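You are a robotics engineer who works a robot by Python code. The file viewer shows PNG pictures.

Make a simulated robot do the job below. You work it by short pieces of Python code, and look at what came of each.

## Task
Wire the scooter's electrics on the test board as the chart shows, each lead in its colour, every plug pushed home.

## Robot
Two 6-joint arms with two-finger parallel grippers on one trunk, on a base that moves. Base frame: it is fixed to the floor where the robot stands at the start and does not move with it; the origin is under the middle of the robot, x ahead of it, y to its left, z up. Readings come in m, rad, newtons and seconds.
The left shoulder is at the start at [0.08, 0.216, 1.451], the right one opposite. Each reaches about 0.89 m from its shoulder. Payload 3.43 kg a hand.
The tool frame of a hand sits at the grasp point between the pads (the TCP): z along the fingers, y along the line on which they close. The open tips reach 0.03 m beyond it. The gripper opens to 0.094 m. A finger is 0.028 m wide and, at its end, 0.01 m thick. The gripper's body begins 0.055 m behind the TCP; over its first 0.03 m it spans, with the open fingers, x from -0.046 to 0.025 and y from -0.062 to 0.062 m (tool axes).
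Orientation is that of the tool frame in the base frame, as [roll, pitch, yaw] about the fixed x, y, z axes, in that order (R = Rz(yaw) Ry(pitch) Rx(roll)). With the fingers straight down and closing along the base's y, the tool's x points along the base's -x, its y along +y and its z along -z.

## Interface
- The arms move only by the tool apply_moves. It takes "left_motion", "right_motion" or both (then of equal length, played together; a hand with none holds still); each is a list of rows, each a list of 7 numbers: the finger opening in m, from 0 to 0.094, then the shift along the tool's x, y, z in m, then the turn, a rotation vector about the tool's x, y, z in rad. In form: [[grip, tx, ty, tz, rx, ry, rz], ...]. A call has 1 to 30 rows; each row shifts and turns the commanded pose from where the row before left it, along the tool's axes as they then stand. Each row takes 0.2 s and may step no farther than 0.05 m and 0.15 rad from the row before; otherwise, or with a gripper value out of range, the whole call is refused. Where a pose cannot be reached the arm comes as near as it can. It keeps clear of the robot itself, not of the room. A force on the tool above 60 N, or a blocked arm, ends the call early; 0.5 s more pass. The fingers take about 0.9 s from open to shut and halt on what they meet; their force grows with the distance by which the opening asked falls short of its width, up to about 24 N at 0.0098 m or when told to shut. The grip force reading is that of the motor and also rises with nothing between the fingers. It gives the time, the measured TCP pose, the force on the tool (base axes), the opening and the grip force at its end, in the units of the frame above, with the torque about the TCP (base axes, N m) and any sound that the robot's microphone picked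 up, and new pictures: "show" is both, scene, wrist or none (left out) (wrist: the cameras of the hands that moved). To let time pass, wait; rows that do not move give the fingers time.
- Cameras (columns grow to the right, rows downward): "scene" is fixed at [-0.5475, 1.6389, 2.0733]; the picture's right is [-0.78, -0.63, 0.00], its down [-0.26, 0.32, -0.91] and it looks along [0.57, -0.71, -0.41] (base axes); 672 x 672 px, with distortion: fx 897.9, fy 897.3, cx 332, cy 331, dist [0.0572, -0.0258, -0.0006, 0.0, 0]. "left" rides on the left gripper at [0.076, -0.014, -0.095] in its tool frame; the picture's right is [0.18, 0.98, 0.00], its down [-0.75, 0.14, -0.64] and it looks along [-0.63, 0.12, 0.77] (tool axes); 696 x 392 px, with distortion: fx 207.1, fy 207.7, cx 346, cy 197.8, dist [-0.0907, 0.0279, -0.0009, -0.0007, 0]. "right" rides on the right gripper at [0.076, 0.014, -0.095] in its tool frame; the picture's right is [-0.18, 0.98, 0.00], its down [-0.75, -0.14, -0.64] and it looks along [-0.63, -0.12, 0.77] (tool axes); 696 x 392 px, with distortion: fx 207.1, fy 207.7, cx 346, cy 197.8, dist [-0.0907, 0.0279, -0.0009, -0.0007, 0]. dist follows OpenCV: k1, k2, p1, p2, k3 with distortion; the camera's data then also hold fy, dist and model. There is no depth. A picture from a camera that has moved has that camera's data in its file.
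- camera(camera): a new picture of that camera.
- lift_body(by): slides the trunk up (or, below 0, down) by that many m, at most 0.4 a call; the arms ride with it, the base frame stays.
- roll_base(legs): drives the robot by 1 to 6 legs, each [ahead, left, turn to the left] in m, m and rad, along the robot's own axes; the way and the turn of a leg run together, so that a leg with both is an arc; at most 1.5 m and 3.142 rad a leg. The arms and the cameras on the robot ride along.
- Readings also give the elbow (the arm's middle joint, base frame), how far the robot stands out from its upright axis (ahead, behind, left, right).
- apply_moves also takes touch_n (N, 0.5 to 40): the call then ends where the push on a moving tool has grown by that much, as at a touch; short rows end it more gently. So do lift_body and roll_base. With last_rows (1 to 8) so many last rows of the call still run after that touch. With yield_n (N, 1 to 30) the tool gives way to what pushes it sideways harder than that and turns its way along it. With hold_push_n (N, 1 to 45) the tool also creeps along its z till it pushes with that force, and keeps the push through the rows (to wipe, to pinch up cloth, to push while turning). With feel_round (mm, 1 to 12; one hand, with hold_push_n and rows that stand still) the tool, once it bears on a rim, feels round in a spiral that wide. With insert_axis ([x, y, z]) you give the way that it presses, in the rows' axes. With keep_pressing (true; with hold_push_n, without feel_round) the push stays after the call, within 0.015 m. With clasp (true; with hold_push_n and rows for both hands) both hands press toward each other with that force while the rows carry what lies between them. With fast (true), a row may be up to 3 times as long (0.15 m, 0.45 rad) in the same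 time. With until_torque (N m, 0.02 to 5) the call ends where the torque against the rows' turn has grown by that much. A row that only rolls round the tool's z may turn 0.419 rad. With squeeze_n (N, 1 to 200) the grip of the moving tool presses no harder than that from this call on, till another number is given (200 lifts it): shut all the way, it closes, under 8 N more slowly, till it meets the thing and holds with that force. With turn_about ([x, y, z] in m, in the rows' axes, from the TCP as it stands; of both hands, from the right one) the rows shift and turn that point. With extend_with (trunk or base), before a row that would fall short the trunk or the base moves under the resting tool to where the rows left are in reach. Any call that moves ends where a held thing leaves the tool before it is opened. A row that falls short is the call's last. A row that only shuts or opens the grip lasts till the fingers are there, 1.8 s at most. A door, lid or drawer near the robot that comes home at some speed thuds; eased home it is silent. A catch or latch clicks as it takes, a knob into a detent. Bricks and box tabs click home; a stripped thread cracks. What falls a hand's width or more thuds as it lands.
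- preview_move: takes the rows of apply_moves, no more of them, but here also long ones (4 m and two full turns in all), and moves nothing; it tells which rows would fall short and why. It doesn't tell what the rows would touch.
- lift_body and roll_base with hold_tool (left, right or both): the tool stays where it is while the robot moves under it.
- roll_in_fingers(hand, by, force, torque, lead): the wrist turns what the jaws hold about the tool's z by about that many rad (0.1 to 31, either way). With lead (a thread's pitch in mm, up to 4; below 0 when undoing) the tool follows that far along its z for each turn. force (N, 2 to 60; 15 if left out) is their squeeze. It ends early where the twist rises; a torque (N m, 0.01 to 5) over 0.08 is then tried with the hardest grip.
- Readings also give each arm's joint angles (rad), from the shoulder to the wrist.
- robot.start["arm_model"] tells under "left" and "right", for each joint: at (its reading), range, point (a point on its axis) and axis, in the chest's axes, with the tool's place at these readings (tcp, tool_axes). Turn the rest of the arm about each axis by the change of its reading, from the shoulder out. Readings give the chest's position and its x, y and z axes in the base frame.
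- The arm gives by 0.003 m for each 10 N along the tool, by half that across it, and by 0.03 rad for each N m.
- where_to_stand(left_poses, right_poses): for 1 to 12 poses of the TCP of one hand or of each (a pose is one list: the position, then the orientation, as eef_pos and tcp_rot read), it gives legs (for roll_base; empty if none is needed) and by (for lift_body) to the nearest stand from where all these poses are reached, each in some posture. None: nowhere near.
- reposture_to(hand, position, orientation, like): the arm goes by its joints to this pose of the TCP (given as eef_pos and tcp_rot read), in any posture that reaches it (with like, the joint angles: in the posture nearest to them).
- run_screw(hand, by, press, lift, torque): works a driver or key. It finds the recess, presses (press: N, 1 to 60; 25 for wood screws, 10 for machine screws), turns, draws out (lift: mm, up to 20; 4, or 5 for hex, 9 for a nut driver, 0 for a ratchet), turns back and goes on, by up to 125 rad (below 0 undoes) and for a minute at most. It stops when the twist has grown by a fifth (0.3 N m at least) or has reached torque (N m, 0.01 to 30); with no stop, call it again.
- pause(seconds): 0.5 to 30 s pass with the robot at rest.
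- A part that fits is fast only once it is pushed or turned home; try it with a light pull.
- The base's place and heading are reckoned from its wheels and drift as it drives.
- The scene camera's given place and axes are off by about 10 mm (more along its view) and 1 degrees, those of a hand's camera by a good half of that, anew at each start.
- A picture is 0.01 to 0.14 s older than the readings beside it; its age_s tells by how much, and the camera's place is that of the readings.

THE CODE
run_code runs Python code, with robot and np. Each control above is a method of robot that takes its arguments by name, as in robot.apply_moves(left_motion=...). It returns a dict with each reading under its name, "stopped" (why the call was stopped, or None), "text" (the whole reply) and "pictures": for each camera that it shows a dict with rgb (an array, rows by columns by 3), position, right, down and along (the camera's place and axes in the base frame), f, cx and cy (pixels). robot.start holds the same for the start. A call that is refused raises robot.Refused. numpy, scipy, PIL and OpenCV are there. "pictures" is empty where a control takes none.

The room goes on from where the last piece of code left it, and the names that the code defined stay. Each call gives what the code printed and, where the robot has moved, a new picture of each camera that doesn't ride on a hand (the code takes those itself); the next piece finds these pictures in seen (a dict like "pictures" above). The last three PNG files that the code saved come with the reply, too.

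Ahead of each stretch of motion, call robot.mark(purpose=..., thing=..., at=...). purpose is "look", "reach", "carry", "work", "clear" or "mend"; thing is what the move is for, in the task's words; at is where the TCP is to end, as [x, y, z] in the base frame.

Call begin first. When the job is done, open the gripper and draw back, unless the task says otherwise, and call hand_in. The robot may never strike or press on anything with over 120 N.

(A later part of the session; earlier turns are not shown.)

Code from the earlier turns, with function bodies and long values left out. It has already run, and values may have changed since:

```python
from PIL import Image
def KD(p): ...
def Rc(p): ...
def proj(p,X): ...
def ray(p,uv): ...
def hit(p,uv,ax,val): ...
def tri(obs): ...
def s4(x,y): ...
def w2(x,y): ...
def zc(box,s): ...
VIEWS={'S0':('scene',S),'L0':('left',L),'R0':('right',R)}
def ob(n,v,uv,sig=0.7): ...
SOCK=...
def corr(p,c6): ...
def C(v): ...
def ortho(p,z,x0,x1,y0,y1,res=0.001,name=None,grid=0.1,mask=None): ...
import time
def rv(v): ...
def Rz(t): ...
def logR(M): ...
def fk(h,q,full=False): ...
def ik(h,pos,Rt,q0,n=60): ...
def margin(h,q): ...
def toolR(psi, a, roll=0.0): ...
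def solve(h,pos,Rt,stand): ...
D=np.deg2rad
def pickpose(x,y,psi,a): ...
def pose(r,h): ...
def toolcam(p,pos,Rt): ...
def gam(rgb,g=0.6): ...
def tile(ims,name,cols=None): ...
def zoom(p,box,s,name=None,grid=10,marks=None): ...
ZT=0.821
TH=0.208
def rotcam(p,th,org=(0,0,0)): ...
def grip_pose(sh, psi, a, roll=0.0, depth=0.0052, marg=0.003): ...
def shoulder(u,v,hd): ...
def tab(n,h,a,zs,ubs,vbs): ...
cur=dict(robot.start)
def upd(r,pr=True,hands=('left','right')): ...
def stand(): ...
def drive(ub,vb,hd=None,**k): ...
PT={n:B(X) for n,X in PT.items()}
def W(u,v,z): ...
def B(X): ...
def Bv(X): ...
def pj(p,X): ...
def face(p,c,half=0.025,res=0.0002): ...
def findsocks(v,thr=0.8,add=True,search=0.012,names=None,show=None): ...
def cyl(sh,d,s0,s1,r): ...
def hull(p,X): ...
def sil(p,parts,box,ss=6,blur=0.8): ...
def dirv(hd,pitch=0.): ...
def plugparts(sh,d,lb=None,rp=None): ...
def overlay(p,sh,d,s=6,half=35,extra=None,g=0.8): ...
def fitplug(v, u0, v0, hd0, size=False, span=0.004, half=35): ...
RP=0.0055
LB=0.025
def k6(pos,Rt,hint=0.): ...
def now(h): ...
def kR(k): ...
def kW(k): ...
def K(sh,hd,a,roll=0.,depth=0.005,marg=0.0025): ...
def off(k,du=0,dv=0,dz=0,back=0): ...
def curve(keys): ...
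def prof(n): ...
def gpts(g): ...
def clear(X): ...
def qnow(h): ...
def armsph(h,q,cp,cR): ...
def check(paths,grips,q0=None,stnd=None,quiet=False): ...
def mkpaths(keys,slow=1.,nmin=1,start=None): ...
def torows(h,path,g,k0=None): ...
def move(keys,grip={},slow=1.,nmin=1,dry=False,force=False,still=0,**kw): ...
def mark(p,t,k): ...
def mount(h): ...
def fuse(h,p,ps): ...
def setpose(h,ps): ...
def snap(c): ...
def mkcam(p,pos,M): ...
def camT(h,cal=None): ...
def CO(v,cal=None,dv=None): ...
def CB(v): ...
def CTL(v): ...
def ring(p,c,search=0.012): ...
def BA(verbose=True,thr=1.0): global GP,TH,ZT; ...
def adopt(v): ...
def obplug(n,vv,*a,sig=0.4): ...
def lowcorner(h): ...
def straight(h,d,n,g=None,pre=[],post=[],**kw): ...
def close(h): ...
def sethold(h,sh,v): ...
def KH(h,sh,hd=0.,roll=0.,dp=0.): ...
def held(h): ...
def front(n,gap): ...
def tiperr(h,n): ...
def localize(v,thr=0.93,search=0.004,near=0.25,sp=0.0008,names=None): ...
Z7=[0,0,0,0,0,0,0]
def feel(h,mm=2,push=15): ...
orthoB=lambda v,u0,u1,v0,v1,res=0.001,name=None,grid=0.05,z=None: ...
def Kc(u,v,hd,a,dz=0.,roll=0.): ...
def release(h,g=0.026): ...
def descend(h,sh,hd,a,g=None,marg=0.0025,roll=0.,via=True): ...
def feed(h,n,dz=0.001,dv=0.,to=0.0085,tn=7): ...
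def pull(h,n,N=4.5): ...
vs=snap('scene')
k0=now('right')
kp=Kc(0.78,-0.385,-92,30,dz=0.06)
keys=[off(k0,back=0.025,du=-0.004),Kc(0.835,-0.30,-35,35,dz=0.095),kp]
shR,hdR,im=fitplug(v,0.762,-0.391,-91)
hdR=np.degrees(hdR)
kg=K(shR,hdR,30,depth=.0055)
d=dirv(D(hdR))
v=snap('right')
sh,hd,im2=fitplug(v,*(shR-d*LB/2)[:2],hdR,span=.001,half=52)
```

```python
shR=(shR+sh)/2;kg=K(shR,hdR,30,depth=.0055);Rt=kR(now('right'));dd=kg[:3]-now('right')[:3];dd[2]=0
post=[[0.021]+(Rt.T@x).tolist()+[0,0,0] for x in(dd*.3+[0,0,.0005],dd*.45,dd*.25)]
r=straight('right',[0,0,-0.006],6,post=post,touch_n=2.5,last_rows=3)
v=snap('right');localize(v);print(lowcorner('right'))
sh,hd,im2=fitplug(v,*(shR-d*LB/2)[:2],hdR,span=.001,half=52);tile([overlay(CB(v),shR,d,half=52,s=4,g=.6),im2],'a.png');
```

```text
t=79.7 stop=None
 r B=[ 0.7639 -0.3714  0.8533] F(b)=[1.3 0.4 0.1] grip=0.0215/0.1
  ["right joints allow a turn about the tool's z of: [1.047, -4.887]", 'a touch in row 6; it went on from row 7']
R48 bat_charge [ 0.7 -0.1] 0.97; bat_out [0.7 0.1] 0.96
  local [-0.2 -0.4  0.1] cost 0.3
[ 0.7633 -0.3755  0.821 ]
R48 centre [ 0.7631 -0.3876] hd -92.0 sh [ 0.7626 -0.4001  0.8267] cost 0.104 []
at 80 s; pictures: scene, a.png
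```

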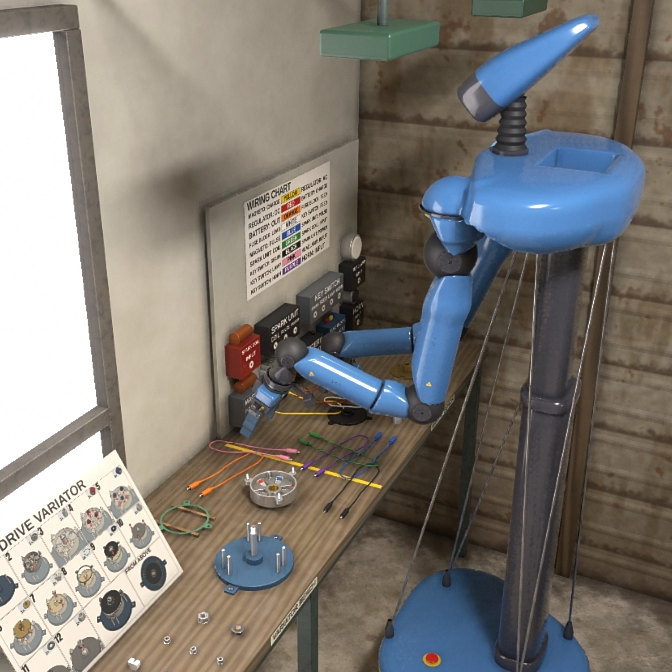

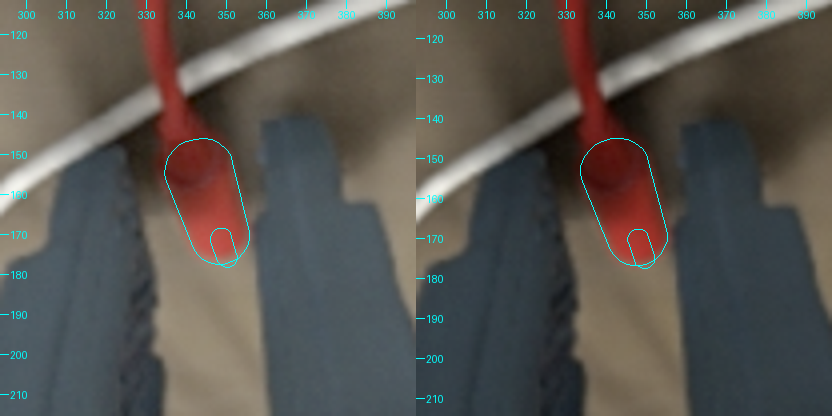

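```python
def grasp(h,sh,v0):
    close(h);assert 0.009<cur[h+'_grip_width']<0.012,'grip'
    sethold(h,sh,v0);v=snap(h);return overlay(CB(v),*held(h),g=.6)
def other(h): return 'left' if h=='right' else 'right'
def look(h,n,ims=[]):
    v=snap(h);localize(v);e=tiperr(h,n);ims=list(ims)+[overlay(CB(v),*held(h),g=.6,extra=[pj(CB(v),PT[n])])]
    ims.append(zoom(gam(VIEWS[v][1]['rgb'],.8),(0,0,696,392),1,grid=0));T=Image.new('RGB',(sum(i.width for i in ims),420));x=0
    for i in ims: T.paste(i,(x,0));x+=i.width
    T.save('a.png');return v
im=grasp('right',shR-d*0.0006,v)
kI=KH('right',front('reg_dc',0.008));s0=held('right')[0]
mark('carry','red lead plug to REGULATOR: DC',kI)
move({'right':[KH('right',s0+[0.004,0,0.02],-88),KH('right',[0.835,-0.365,0.876],-50),KH('right',[0.885,-0.31,0.873],-10),kI]},slow=1.3,still=1)
v=look('right','reg_dc',[im])
```

```text
t=80.5 stop=None
 r B=[ 0.7641 -0.3716  0.8531] F(b)=[-0.1 -0.4  1. ] grip=0.0109/24.1
  ["right joints allow a turn about the tool's z of: [1.047, -4.887]"]
shoulder in tool [-0.0113  0.0006  0.0372] tilt [29.8505 -0.0172]
 front corner behind shoulder by 0.0019
right rows 18 ikerr 0.0000 margin 0.34 dq 0.12 q [-0.28  0.22  1.37 -0.15 -1.08  0.31] {('fing', 'table'): (0.0126, 0)}
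 arms apart 0.277
t=84.5 stop=None
 r B=[ 0.8789 -0.2988  0.8967] F(b)=[ 0.9 -0.5  0.3] grip=0.0106/23.6
  ["right joints allow a turn about the tool's z of: [2.618, -3.316]"]
  err mm [ 0.3 -0.1  1.5] deg [-0.28  0.23 -0.03]
R50 mag_pulse [ 1.5 -0.3] 0.96; bat_charge [ 0.1 -0.3] 0.96; bat_out [-0.5 -0.3] 0.96; fuse_feed [-0.9 -0.3] 0.96; fuse_load [-2.1 -0.3] 0.95
  local [ 0.7 -0.5 -0. ] cost 0.7
  pin tip minus socket (mm) [-7.2 -0.8  1.7] dir [ 1.    -0.004  0.004]
at 85 s; pictures: scene, a.png
```

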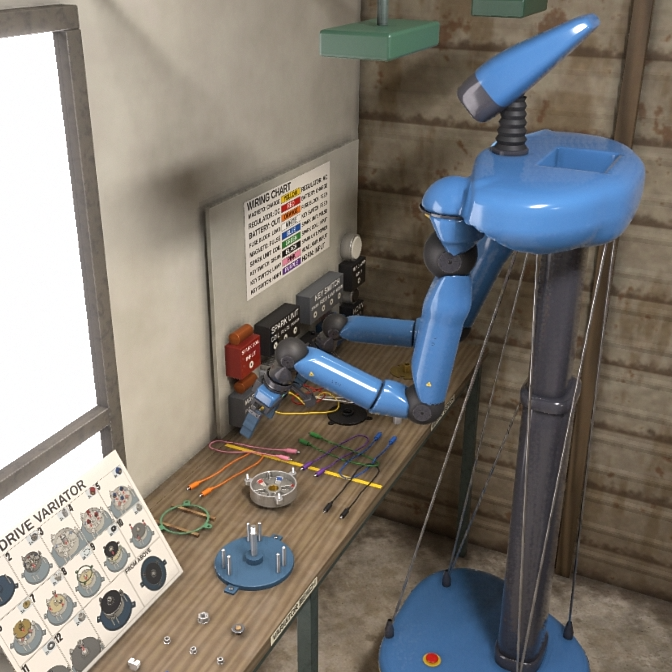

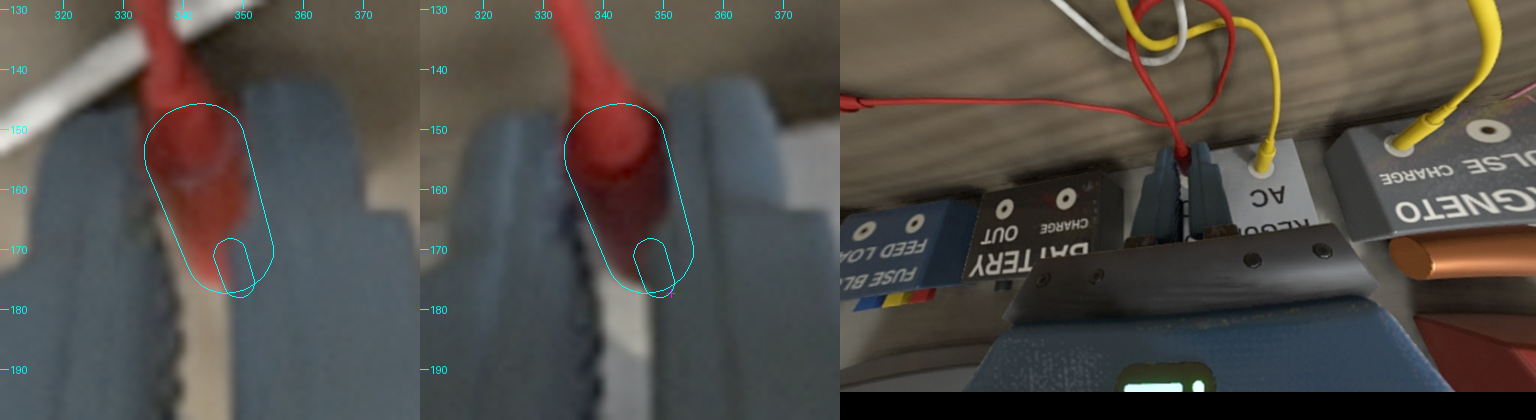

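```python
def press(h,n,e):
    F=Bv(cur[h+'_contact_force']);L_=0.009-e[0]+0.0068
    r=straight(h,[L_,F[1]/2500,F[2]/2500],int(np.ceil(L_/0.002)),touch_n=18)
    v=snap(h);localize(v);return 'snap' in r['text'] or 'click' in r['text'],tiperr(h,n)
def insert(h,n,thing,dz=0.0008,dv=0.0002):
    mark('work',thing,KH(h,PT[n]))
    r,v,e=feed(h,n,dz,dv);sn='snap' in r['text']
    if e[0]<0.0022: print('ON THE RIM?');look(h,n);return False
    s2,e=press(h,n,e);sn|=s2
    if not sn: print('NO SNAP');look(h,n);return False
    ok=pull(h,n,5.5);look(h,n);return ok
insert('right','reg_dc','red lead plug into REGULATOR: DC')
```

```text
pin tip minus socket (mm) [-7.2 -0.8  1.7] dir [ 1.    -0.004  0.004]
t=87.5 stop=stopped in row 10 (right hand): the force on the tool changed by as much as was asked; the commanded pose now lies on the row's line, as far along as the tool got
 r B=[ 0.8911 -0.2979  0.895 ] F(b)=[-2.5 -1.1  0.1] grip=0.0106/23.9
  ["right joints allow a turn about the tool's z of: [2.618, -3.316]", "stopped in row 10 (right hand): the force on the tool changed by as much as was asked; the commanded pose now lies on the row's line, as far along as the tool got"]
R51 bat_charge [ 0.1 -0.3] 0.96; bat_out [-0.1 -0.1] 0.96; fuse_feed [-0.1 -0.1] 0.96
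  local [ 0.1 -0.2  0.1] cost 0.2
  pin tip minus socket (mm) [ 3.4  0.6 -0. ] dir [ 1.    -0.006 -0.003]
t=89.3 stop=None
 r B=[ 0.8955 -0.298   0.8951] F(b)=[-14.2   0.5   3. ] grip=0.0106/23.9
  ["right joints allow a turn about the tool's z of: [2.618, -3.316]", 'heard: snap']
R52 bat_charge [ 1.1 -0.1] 0.96; bat_out [0.9 0.1] 0.96; fuse_feed [ 1.3 -0.1] 0.96
  local [-0.1 -0.8  0.1] cost 0.9
  pin tip minus socket (mm) [ 8.9  1.  -0.3] dir [ 1.    -0.001 -0.015]
t=90.4 stop=None
 r B=[ 0.8951 -0.2981  0.8947] F(b)=[ 1.2  0.2 -1.3] grip=0.0106/23.8
  ["right joints allow a turn about the tool's z of: [2.618, -3.316]"]
R53 bat_charge [ 0.1 -0.7] 0.96; bat_out [-0.1 -0.5] 0.96; fuse_feed [ 0.3 -0.5] 0.96
  local [ 0.2 -0.2  0.5] cost 0.4
  pin tip minus socket (mm) [ 9.1  0.5 -0.5] dir [ 1.  0. -0.]
  NOT SURE
R54 bat_charge [ 0.1 -0.1] 0.97; bat_out [-0.1  0.1] 0.96; fuse_feed [0.5 0.1] 0.96
  local [ 0.1 -0.2 -0. ] cost 0.2
  pin tip minus socket (mm) [ 9.2  0.4 -0.5] dir [ 1.  0. -0.]
at 90 s; pictures: scene, a.png
```

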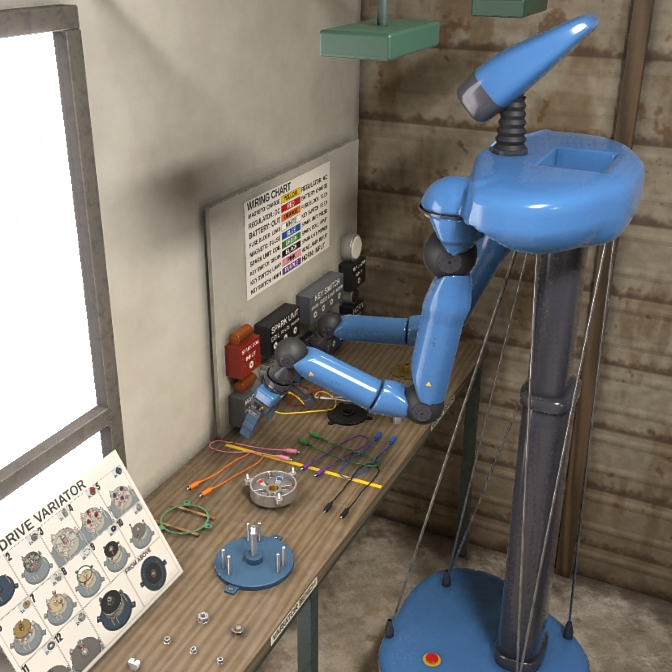

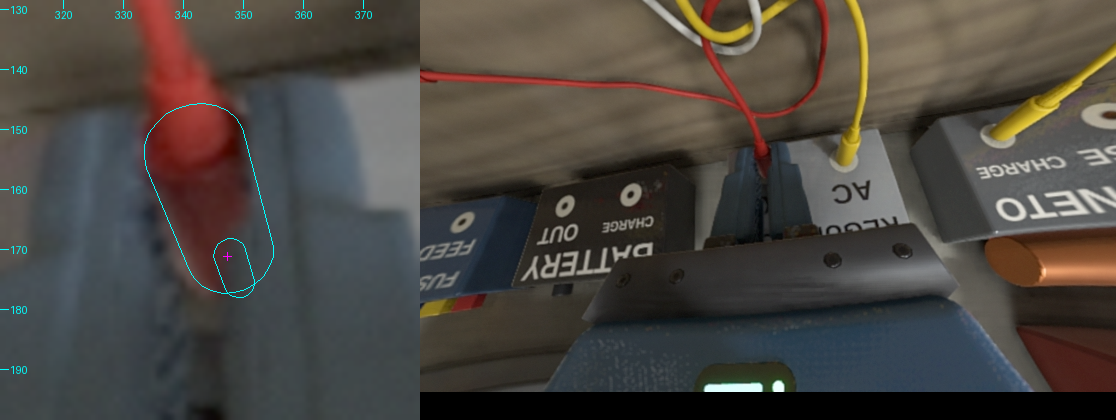

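```python
def pull(h,n,N=4.5):
    F=Bv(cur[h+'_contact_force']);d=np.array([(F[0]-N)/1800,F[1]/4000*.7,0])
    r=straight(h,d,3 if abs(d[0])>.004 else 1,post=[Z7]*2);v=snap(h);localize(v);e=tiperr(h,n)
    ok=Bv(r[h+'_contact_force'])[0]>2.0 and e[0]>0.0072;print('  HOLDS' if ok else '  NOT SURE');return ok
assert pull('right','reg_dc',4.3)
k0=now('right');kp=Kc(0.832,-0.495,-92,30,dz=0.045)
keys=[off(k0,back=0.025,du=-0.004),Kc(0.848,-0.39,-40,32,dz=0.085),kp]
move({'right':keys},{'right':0.028},dry=True)
mark('clear','red lead plug',keys[0]);release('right',0.026)
mark('reach','red lead plug',kp)
move({'right':keys},still=1)
v=snap('right');localize(v,near=0.3)
zoom(gam(VIEWS[v][1]['rgb'],.8),(0,0,696,280),1,'b.png',grid=50);orthoB(v,0.7,0.95,-0.65,-0.4,0.0005,'a.png',grid=0.05,z=ZT+RP);
```

```text
t=91.1 stop=None
 r B=[ 0.895  -0.2981  0.8947] F(b)=[ 7.4  0.7 -3.8] grip=0.0106/23.7
  ["right joints allow a turn about the tool's z of: [2.618, -3.316]"]
R55 bat_charge [ 0.5 -0.1] 0.97; bat_out [ 0.5 -0.1] 0.96; fuse_feed [1.1 0.1] 0.96
  local [-0.1 -0.3  0.2] cost 0.1
  pin tip minus socket (mm) [ 8.7  0.8 -0.2] dir [1.    0.    0.005]
  HOLDS
right rows 15 ikerr 0.0000 margin 0.42 dq 0.13 q [-0.06  0.35  1.19 -0.52 -1.59  1.67] {('fing', 'lowbox'): (0.0123, 0)}
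 arms apart 0.299
t=92.8 stop=None
 r B=[ 0.8953 -0.298   0.895 ] F(b)=[-0.7  1.1 -0.1] grip=0.0257/0.1
  ["right joints allow a turn about the tool's z of: [2.618, -3.316]"]
right rows 15 ikerr 0.0000 margin 0.42 dq 0.13 q [-0.06  0.35  1.19 -0.52 -1.59  1.67] {('fing', 'lowbox'): (0.0123, 0)}
 arms apart 0.299
t=96.1 stop=None
 r B=[ 0.8301 -0.4937  0.8995] F(b)=[ 0.4 -0.3  0.7] grip=0.0257/0.1
  ["right joints allow a turn about the tool's z of: [1.222, -4.538]"]
  err mm [-2.  -1.8  1. ] deg [-0.19 -0.26 -0.13]
R56 bat_out [1.3 1.5] 0.95
  local [-0.9 -0.1 -0.6] cost 0.8
at 96 s; pictures: scene, b.png, a.png
```

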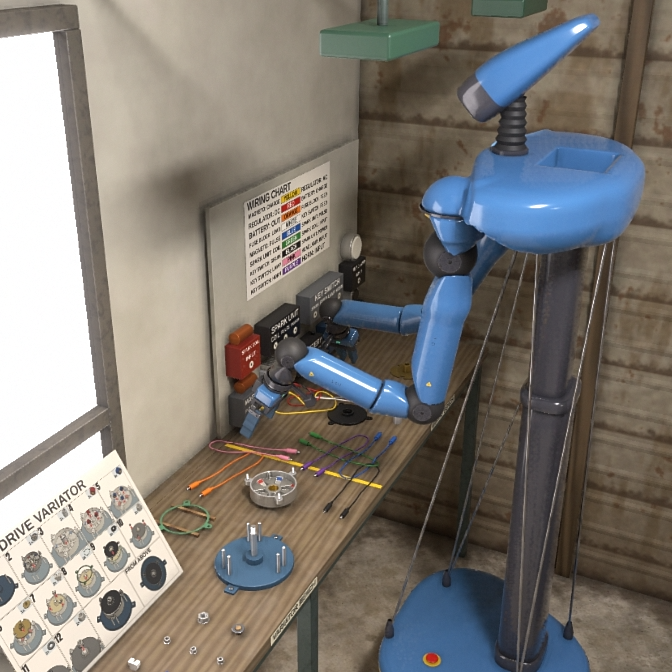

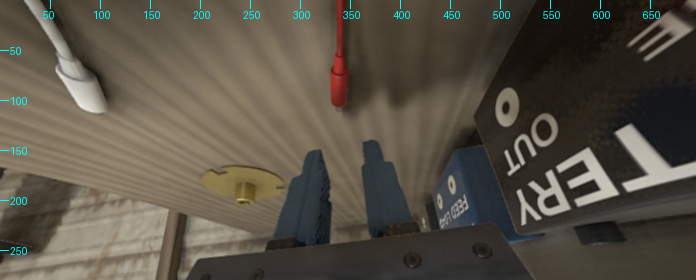

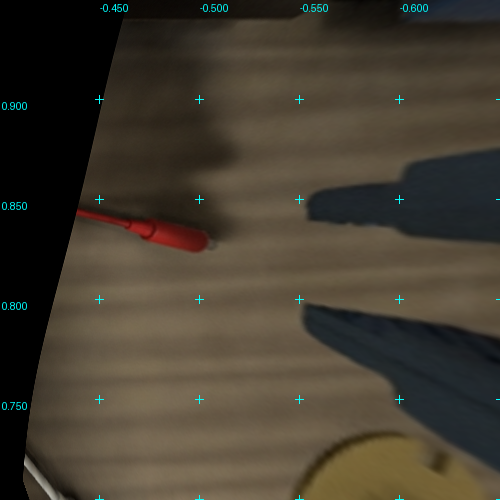

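```python
shR,hdR,im=fitplug(v,0.831,-0.487,-102);hdR=np.degrees(hdR)
mark('reach','red lead plug',K(shR,hdR,30))
v=descend('right',shR,hdR,30,0.026,marg=0.003);localize(v);d=dirv(D(hdR))
sh,hd,im2=fitplug(v,*(shR-d*LB/2)[:2],hdR,span=.001,half=52);tile([im,overlay(CB(v),shR,d,half=52,s=4,g=.6),im2],'a.png');
```

```text
R56 centre [ 0.8322 -0.486 ] hd -104.7 sh [ 0.829  -0.4981  0.8267] cost 0.080 []
right rows 4 ikerr 0.0000 margin 0.39 dq 0.17 q [-0.09  0.5   0.81 -0.49 -1.51  2.  ] {('arm', 'upbox'): (0.0065, 2), ('fing', 'table'): (0.0025, 3)}
 arms apart 0.311
t=97.4 stop=None
 r B=[ 0.8373 -0.4691  0.8554] F(b)=[-0.8 -0.4  1. ] grip=0.0257/0.1
  ["right joints allow a turn about the tool's z of: [0.873, -4.887]"]
  err mm [ 0.8  0.6 -0.6] deg [-0.03  0.42  0.08]
t=99.1 stop=stopped in row 6 (right hand): the force on the tool changed by as much as was asked; the commanded pose now lies on the row's line, as far along as the tool got
 r B=[ 0.8374 -0.4702  0.8538] F(b)=[-0.  -0.1  1.3] grip=0.0257/0.1
  ["right joints allow a turn about the tool's z of: [0.873, -4.887]", "stopped in row 6 (right hand): the force on the tool changed by as much as was asked; the commanded pose now lies on the row's line, as far along as the tool got"]
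 low corner [ 0.8362 -0.473   0.8208]
R57 bat_out [0.5 0.7] 0.96
  local [-0.2  0.  -0.5] cost 0.3
R57 centre [ 0.8327 -0.4857] hd -104.8 sh [ 0.8295 -0.4978  0.8267] cost 0.120 []
at 99 s; pictures: scene, a.png
```

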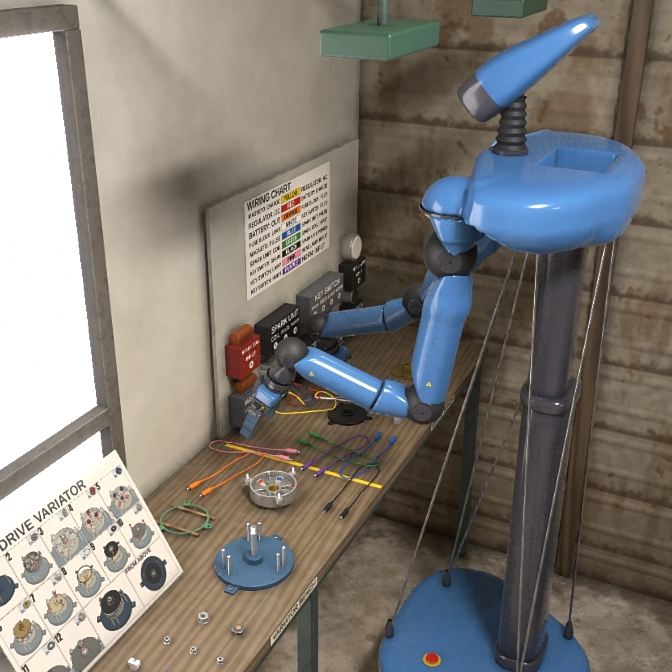

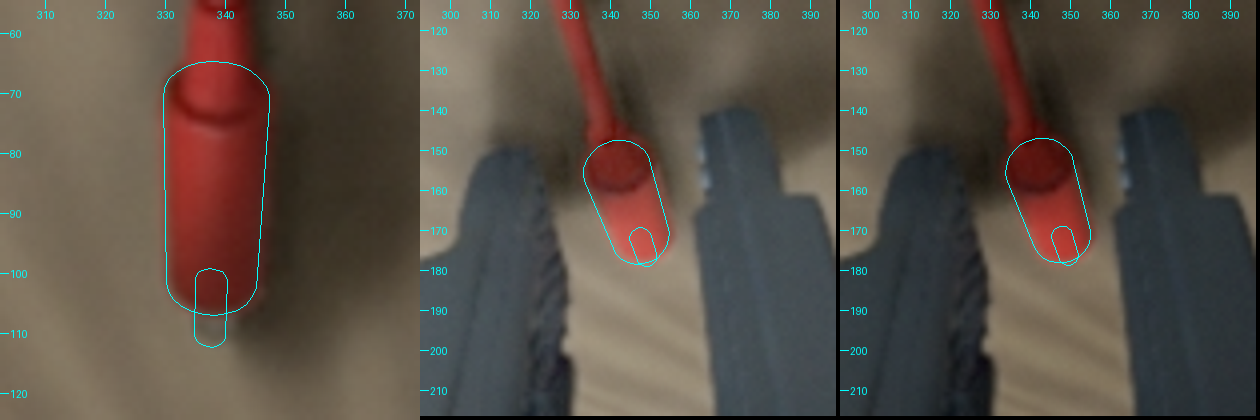

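```python
im=grasp('right',shR,v)
kI=KH('right',front('bat_charge',0.008));s0=held('right')[0]
mark('carry','red lead plug to BATTERY: CHARGE',kI)
move({'right':[KH('right',s0+[0.002,0,0.018],-98),KH('right',[0.86,-0.46,0.872],-50),KH('right',[0.89,-0.424,0.871],-10),kI]},slow=1.2,still=1)
v=look('right','bat_charge',[im])
```

```text
t=99.8 stop=None
 r B=[ 0.8372 -0.4702  0.8538] F(b)=[0.6 1.6 1.2] grip=0.0107/24.4
  ["right joints allow a turn about the tool's z of: [0.873, -4.887]"]
shoulder in tool [-0.0123 -0.0004  0.0371] tilt [30.477   0.0293]
 front corner behind shoulder by 0.0028
right rows 18 ikerr 0.0000 margin 0.46 dq 0.15 q [-0.    0.16  1.44  0.   -1.07 -0.  ] {('fing', 'table'): (0.0086, 0), ('arm', 'upbox'): (0.0119, 0)}
 arms apart 0.311
t=103.9 stop=None
 r B=[ 0.8775 -0.4141  0.8954] F(b)=[ 0.7  0.3 -0.4] grip=0.0106/24.3
  ["right joints allow a turn about the tool's z of: [2.967, -2.967]"]
  err mm [-0.1  1.7  1.1] deg [0.27 0.18 0.13]
R59 bat_out [0.7 0.3] 0.97; fuse_feed [1.5 0.5] 0.97; fuse_load [0.7 0.5] 0.97
  local [-0.7 -0.3 -0. ] cost 0.6
  pin tip minus socket (mm) [-9.   1.1  0.4] dir [1.    0.004 0.001]
at 104 s; pictures: scene, a.png
```

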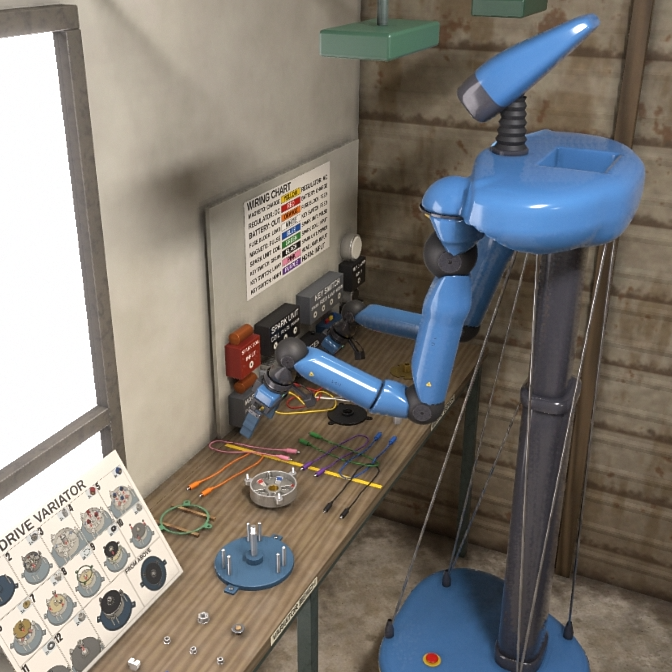

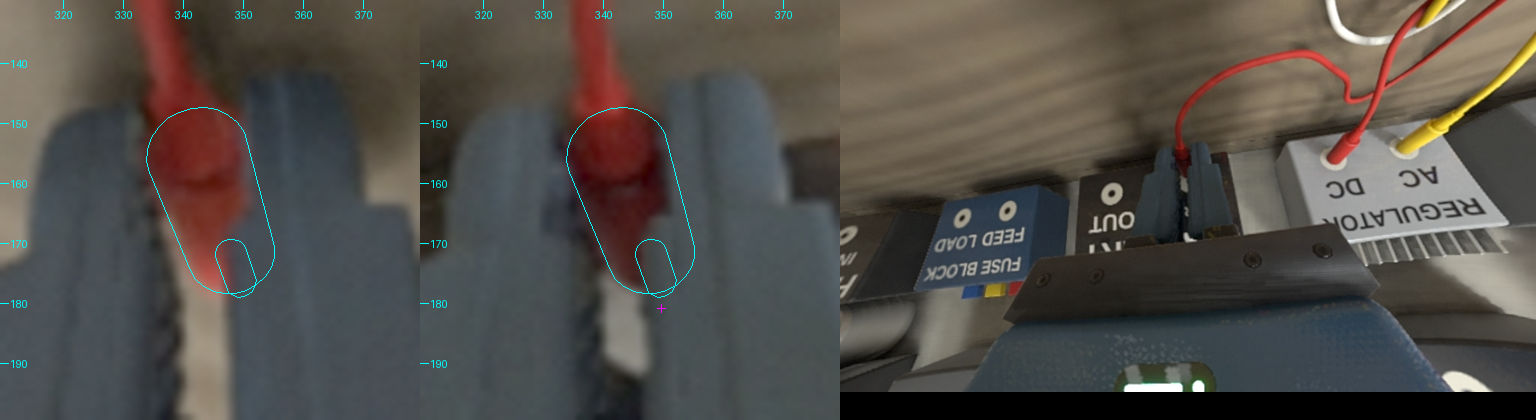

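```python
def insert(h,n,thing,dz=0.0008,dv=0.0002):
    mark('work',thing,KH(h,PT[n]))
    r,v,e=feed(h,n,dz,dv);sn='snap' in r['text']
    if e[0]<0.0022: print('ON THE RIM?');look(h,n);return False
    s2,e=press(h,n,e);sn|=s2
    if not sn: print('NO SNAP');look(h,n);return False
    ok=pull(h,n,4.0);look(h,n);return ok
def upd(r,pr=True,hands=('left','right')):
    for k,v in r.items():
        if k not in('pictures',): cur[k]=v
    if pr:
        s='t=%.1f %s'%(r['time'],(r['stopped'] or '')[:90])
        for h in hands: s+=' | %s B=%s F=%s grip=%.4f/%.0f'%(h[0],B(r[h+'_eef_pos']).round(4),Bv(r[h+'_contact_force']).round(1),r[h+'_grip_width'],r[h+'_grasp_force'])
        ex=[l for l in r['text'].split('\n') if not l.startswith(('time','left_','right_','trunk travel','robot x','stands out','chest','left joints','right joints','stopped'))]
        print(s,ex or '')
    return r
insert('right','bat_charge','red lead plug into BATTERY: CHARGE')
```

```text
pin tip minus socket (mm) [-9.   1.1  0.4] dir [1.    0.004 0.001]
t=106.3 stopped in row 9 (right hand): the force on the tool changed by as much as was asked; the  | r B=[ 0.8872 -0.4146  0.8956] F=[-1.1  0.5 -0.8] grip=0.0104/24 
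R60 bat_out [-0.1 -0.5] 0.96; fuse_feed [-0.5 -0.5] 0.96; fuse_load [-1.9 -0.5] 0.96
  local [ 0.3 -0.1  0.3] cost 0.2
  pin tip minus socket (mm) [1.3 0.7 0.5] dir [ 1.     0.004 -0.009]
ON THE RIM?
R61 bat_out [0.1 0.1] 0.96; fuse_feed [-0.1  0.1] 0.96; fuse_load [-1.3 -0.1] 0.96
  local [ 0.1 -0.1 -0.1] cost 0.1
  pin tip minus socket (mm) [1.4 0.6 0.4] dir [ 1.     0.004 -0.009]
at 106 s; pictures: scene, a.png
```

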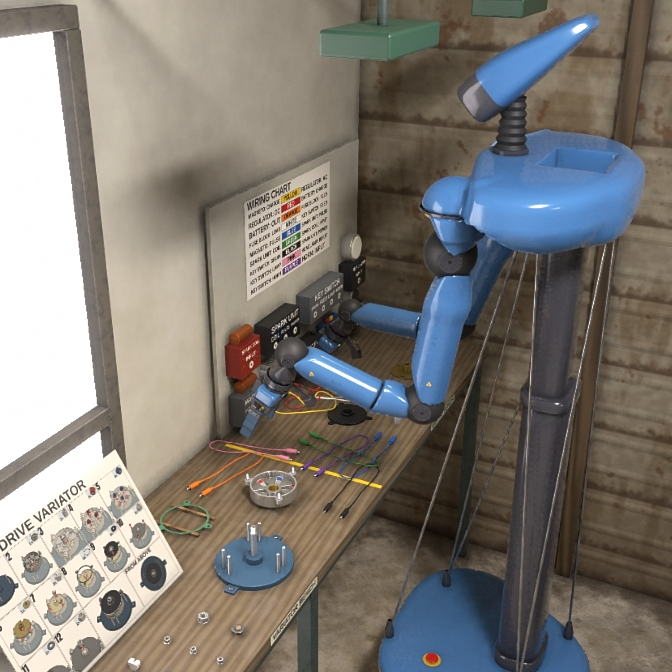

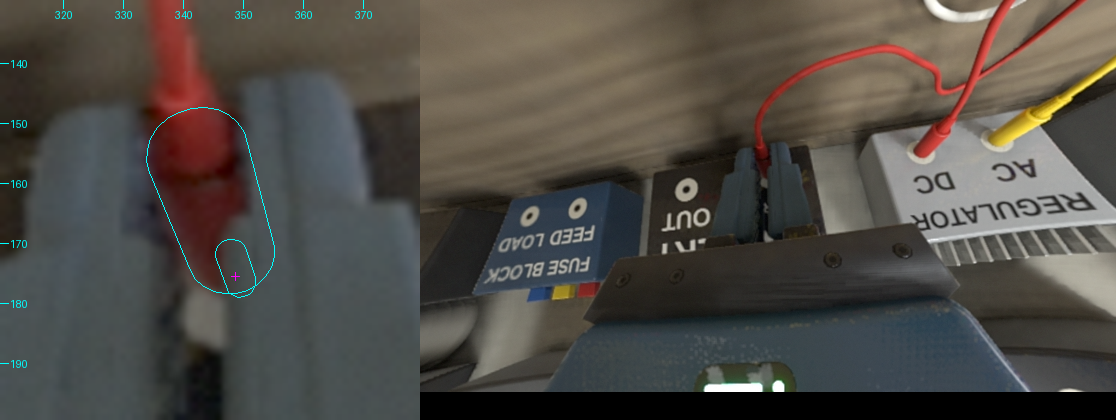

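```python
Rt=kR(now('right'));pre=[[0]+(Rt.T@np.array([0.0005,-0.0007,0.0002])).tolist()+[0,0,0]]
r=straight('right',[0.007,0,0],5,pre=pre,touch_n=10)
v=look('right','bat_charge');e=tiperr('right','bat_charge')
```

```text
t=108.1 stopped in row 6 (right hand): the force on the tool changed by as much as was asked; the  | r B=[ 0.8893 -0.4164  0.8941] F=[-2.   1.2 -0.3] grip=0.0105/24 
R62 bat_out [0.5 0.1] 0.97; fuse_feed [0.7 0.1] 0.96; fuse_load [-0.1  0.1] 0.96
  local [ 0.1 -0.5 -0.1] cost 1.2
  pin tip minus socket (mm) [ 2.4  0.4 -0.5] dir [ 1.     0.011 -0.003]
  pin tip minus socket (mm) [ 2.4  0.4 -0.5] dir [ 1.     0.011 -0.003]
at 108 s; pictures: scene, a.png
```

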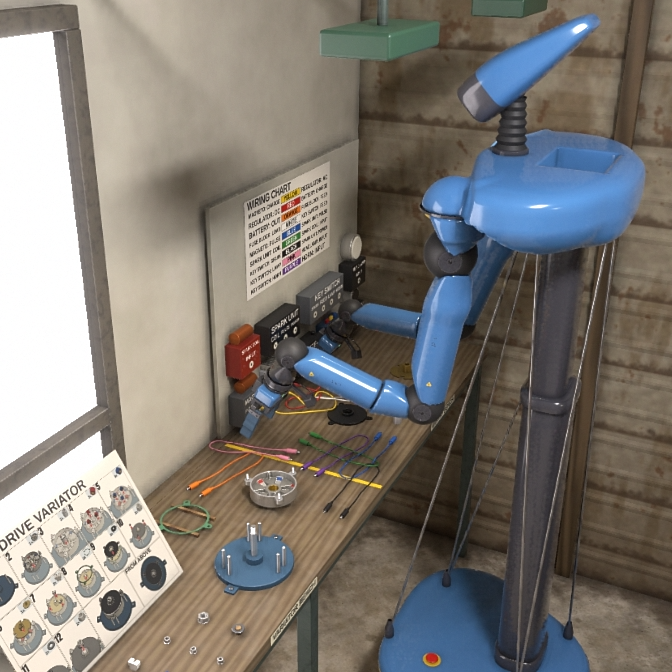

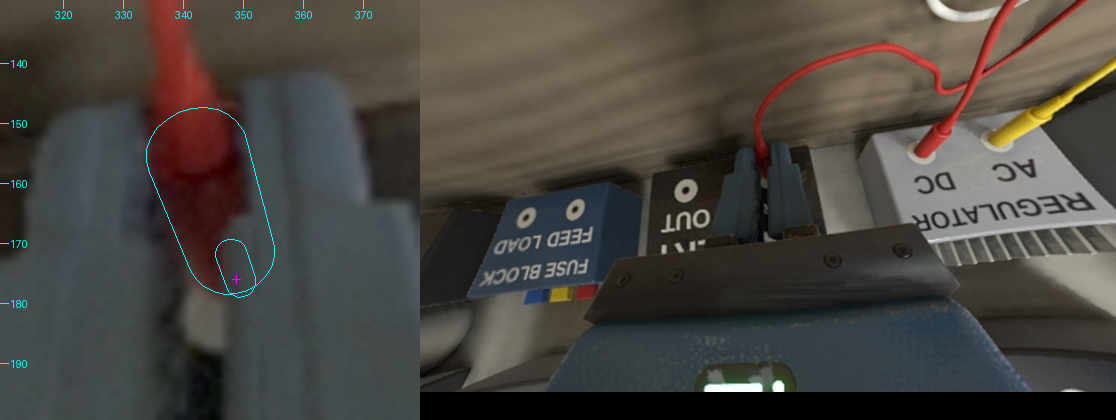

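```python
r=feel('right',1.5,15)
v=look('right','bat_charge')
```

```text
t=125.5 stopped in row 3 (right hand): it sank and bears again, or is held from two sides; the com | r B=[ 0.8961 -0.4143  0.8954] F=[-6.4  0.1  1.9] grip=0.0105/24 ['the right tool went since the first touch: [0.0063, 0.0021, 0.0014]', 'heard: snap']
R63 bat_out [0.9 0.1] 0.97; fuse_feed [1.5 0.3] 0.96; fuse_load [0.7 0.3] 0.96
  local [-0.5 -0.6  0.1] cost 0.5
  pin tip minus socket (mm) [ 7.8  0.  -1.1] dir [ 0.998 -0.006 -0.056]
at 126 s; pictures: scene, a.png
```

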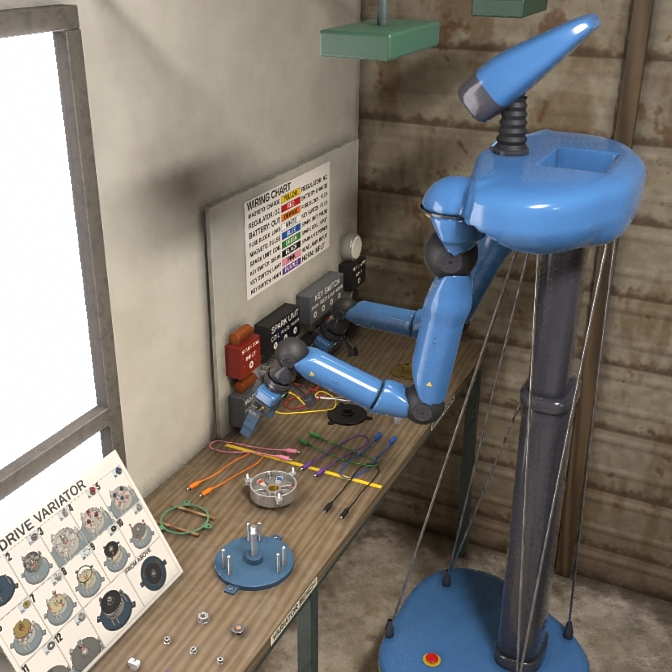

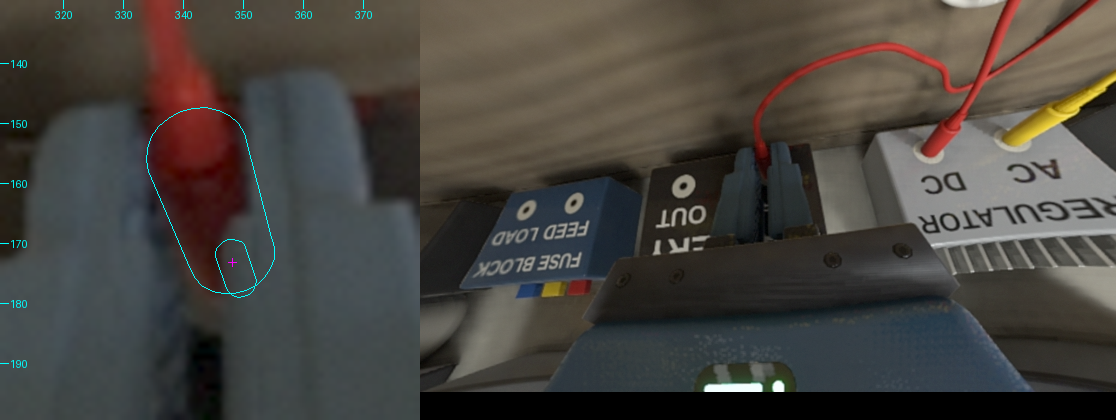

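```python
pull('right','bat_charge',4.0)
for vv in('R38','R46','R50','R59'): findsocks(vv,search=0.004,thr=0.945)
t0=time.time();BA();print(time.time()-t0);print({n:float(PT[n][1].round(4)) for n in SOCK})
```

```text
t=126.6  | r B=[ 0.8956 -0.4144  0.895 ] F=[5.4 1.3 0.6] grip=0.0105/24 
R64 bat_out [0.3 0.3] 0.97; fuse_feed [0.7 0.3] 0.96; fuse_load [-0.3  0.3] 0.96
  local [-0.3 -0.1 -0.1] cost 0.1
  pin tip minus socket (mm) [ 7.6  0.1 -1. ] dir [ 0.999 -0.005 -0.045]
  HOLDS
R38 coil_in [-0.1  0.3] 0.95; mag_pulse [ 0.1 -0.5] 0.96; reg_dc [ 0.1 -0.1] 0.97; bat_charge [0.1 0.1] 0.97; bat_out [0.1 0.3] 0.96; fuse_feed [0.5 0.5] 0.96
R46 ks_spark [-0.3  0.1] 0.95; bat_charge [0.3 0.1] 0.96; bat_out [0.1 0.3] 0.96
R50 mag_pulse [ 0.1 -0.1] 0.96; bat_charge [ 0.1 -0.1] 0.97; bat_out [-0.1  0.1] 0.96; fuse_feed [0.1 0.1] 0.96; fuse_load [-0.9  0.1] 0.96
R59 bat_out [ 0.1 -0.1] 0.97; fuse_feed [0.1 0.1] 0.96; fuse_load [-0.9  0.1] 0.96
cost 31.9 L [ 0.0074 -0.0003  0.0056 -0.0001  0.0015  0.0084] R [-0.0002  0.0016  0.0035 -0.0088  0.005   0.0056] GP [0.8209 0.0136 0.03   0.0008] STD [ 0.2154  0.0035 -0.0049] rows 0.8682 1.0185
 res []
5.291151285171509
{'coil_in': -0.0898, 'su_coil': -0.2219, 'su_pulse': -0.28, 'su_power': -0.3381, 'ks_spark': -0.4656, 'ks_feed': -0.5218, 'ks_lamp': -0.5779, 'ks_horn': -0.6342, 'lamp_in': -0.7851, 'mag_pulse': -0.0773, 'mag_charge': -0.1336, 'reg_ac': -0.2426, 'reg_dc': -0.2985, 'bat_charge': -0.4153, 'bat_out': -0.4854, 'fuse_feed': -0.5974, 'fuse_load': -0.6535, 'horn_in': -0.7854}
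at 127 s; pictures: scene
```

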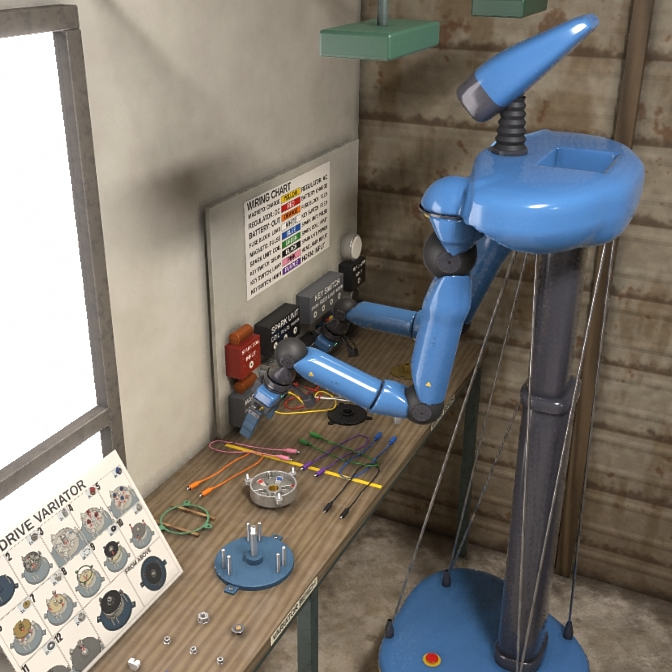

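```python
FT=0.030;ZT=0.8207
p=CB('L0');print('leg foot',hit(p,w2(830,97),2,0.0),hit(CB('S0'),(305,600),0,0.51),hit(CB('S0'),(317,600),0,0.51),hit(CB('S0'),(296,620),0,0.51))
p=CB(vs);print('base rim',[ (hit(p,uv,2,z)-B(cur['chest position']))[:2].round(3) for uv in((378,655),(470,570),(585,655)) for z in(0.1,0.2)])
def stnd(ub,vb,z,dh=0.): return W(ub,vb,z),Rz(TH+dh)
def reach(h,k,s):
    pos,Rt=kW(k);q,e=solve(h,pos,Rt,(s[0],np.arctan2(s[1][1,0],s[1][0,0])));return '%.2f'%margin(h,q) if e<1e-3 else ' -- '
vl=snap('left');zoom(gam(VIEWS[vl][1]['rgb'],.8),(0,0,696,260),2,'a.png',grid=50)
oI=fitplug(vl,0.912,0.212,75);oO=fitplug(vl,0.870,0.222,83)
vbs=[-0.2,-0.1,0,0.05,0.1,0.15];print(vbs)
for z in(1.45,1.38,1.32):
  for h,(sh,hd,_),a_ in(('left',oI,30),('right',oO,30),('right',oO,40),('left',oO,30),('right',oI,40)):
    print(z,h,sh[0].round(2),a_,[reach(h,K(sh,np.degrees(hd),a_),stnd(.28,vb,z)) for vb in vbs])
tile([zoom(gam(VIEWS['R12'][1]['rgb'],.7),(460,40,696,190),5,grid=20),zoom(gam(VIEWS['R0'][1]['rgb'],.7),(520,65,696,190),6,grid=20),zoom(gam(VIEWS['L0'][1]['rgb'],.7),(235,95,345,210),7,grid=20),zoom(gam(VIEWS['R16'][1]['rgb'],.7),(520,0,640,90),8,grid=20)],'b.png',2)
Image.open('b.png').resize((1770,1208),Image.LANCZOS).save('b.png')
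```

```text
leg foot [0.5303 0.3499 0.    ] [0.51   0.4059 0.7743] [0.51   0.3492 0.7304] [0.51   0.4469 0.754 ]
base rim [array([0.284, 0.028]), array([0.246, 0.125]), array([ 0.157, -0.463]), array([ 0.125, -0.341]), array([-0.264, -0.245]), array([-0.275, -0.134])]
L65 centre [0.915  0.2136] hd 75.0 sh [0.9182 0.2256 0.8262] cost 0.019 []
L65 centre [0.8723 0.2243] hd 75.6 sh [0.8754 0.2364 0.8262] cost 0.020 []
[-0.2, -0.1, 0, 0.05, 0.1, 0.15]
1.45 left 0.92 30 ['0.48', '0.57', '0.36', ' -- ', ' -- ', ' -- ']
1.45 right 0.88 30 [' -- ', ' -- ', ' -- ', ' -- ', '0.46', '0.69']
1.45 right 0.88 40 [' -- ', ' -- ', ' -- ', ' -- ', '0.49', '0.68']
1.45 left 0.88 30 ['0.85', '0.74', '0.66', '0.65', '0.56', ' -- ']
1.45 right 0.92 40 [' -- ', ' -- ', ' -- ', ' -- ', ' -- ', ' -- ']
1.38 left 0.92 30 ['0.69', '0.59', '0.52', '0.52', '0.54', '0.18']
1.38 right 0.88 30 [' -- ', ' -- ', '0.44', '0.76', '0.82', '0.74']
1.38 right 0.88 40 [' -- ', ' -- ', '0.59', '0.82', '0.90', '0.82']
1.38 left 0.88 30 ['0.63', '0.52', '0.43', '0.41', '0.40', '0.41']
1.38 right 0.92 40 [' -- ', ' -- ', ' -- ', '0.48', '0.70', '0.83']
1.32 left 0.92 30 ['0.52', '0.42', '0.35', '0.33', '0.33', '0.36']
1.32 right 0.88 30 [' -- ', ' -- ', '0.82', '0.72', '0.63', '0.56']
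1.32 right 0.88 40 [' -- ', ' -- ', '0.92', '0.82', '0.74', '0.66']
1.32 left 0.88 30 ['0.46', '0.35', '0.27', '0.24', '0.23', '0.23']
1.32 right 0.92 40 [' -- ', ' -- ', '0.65', '0.86', '0.78', '0.70']
at 127 s; pictures: a.png, b.png
```

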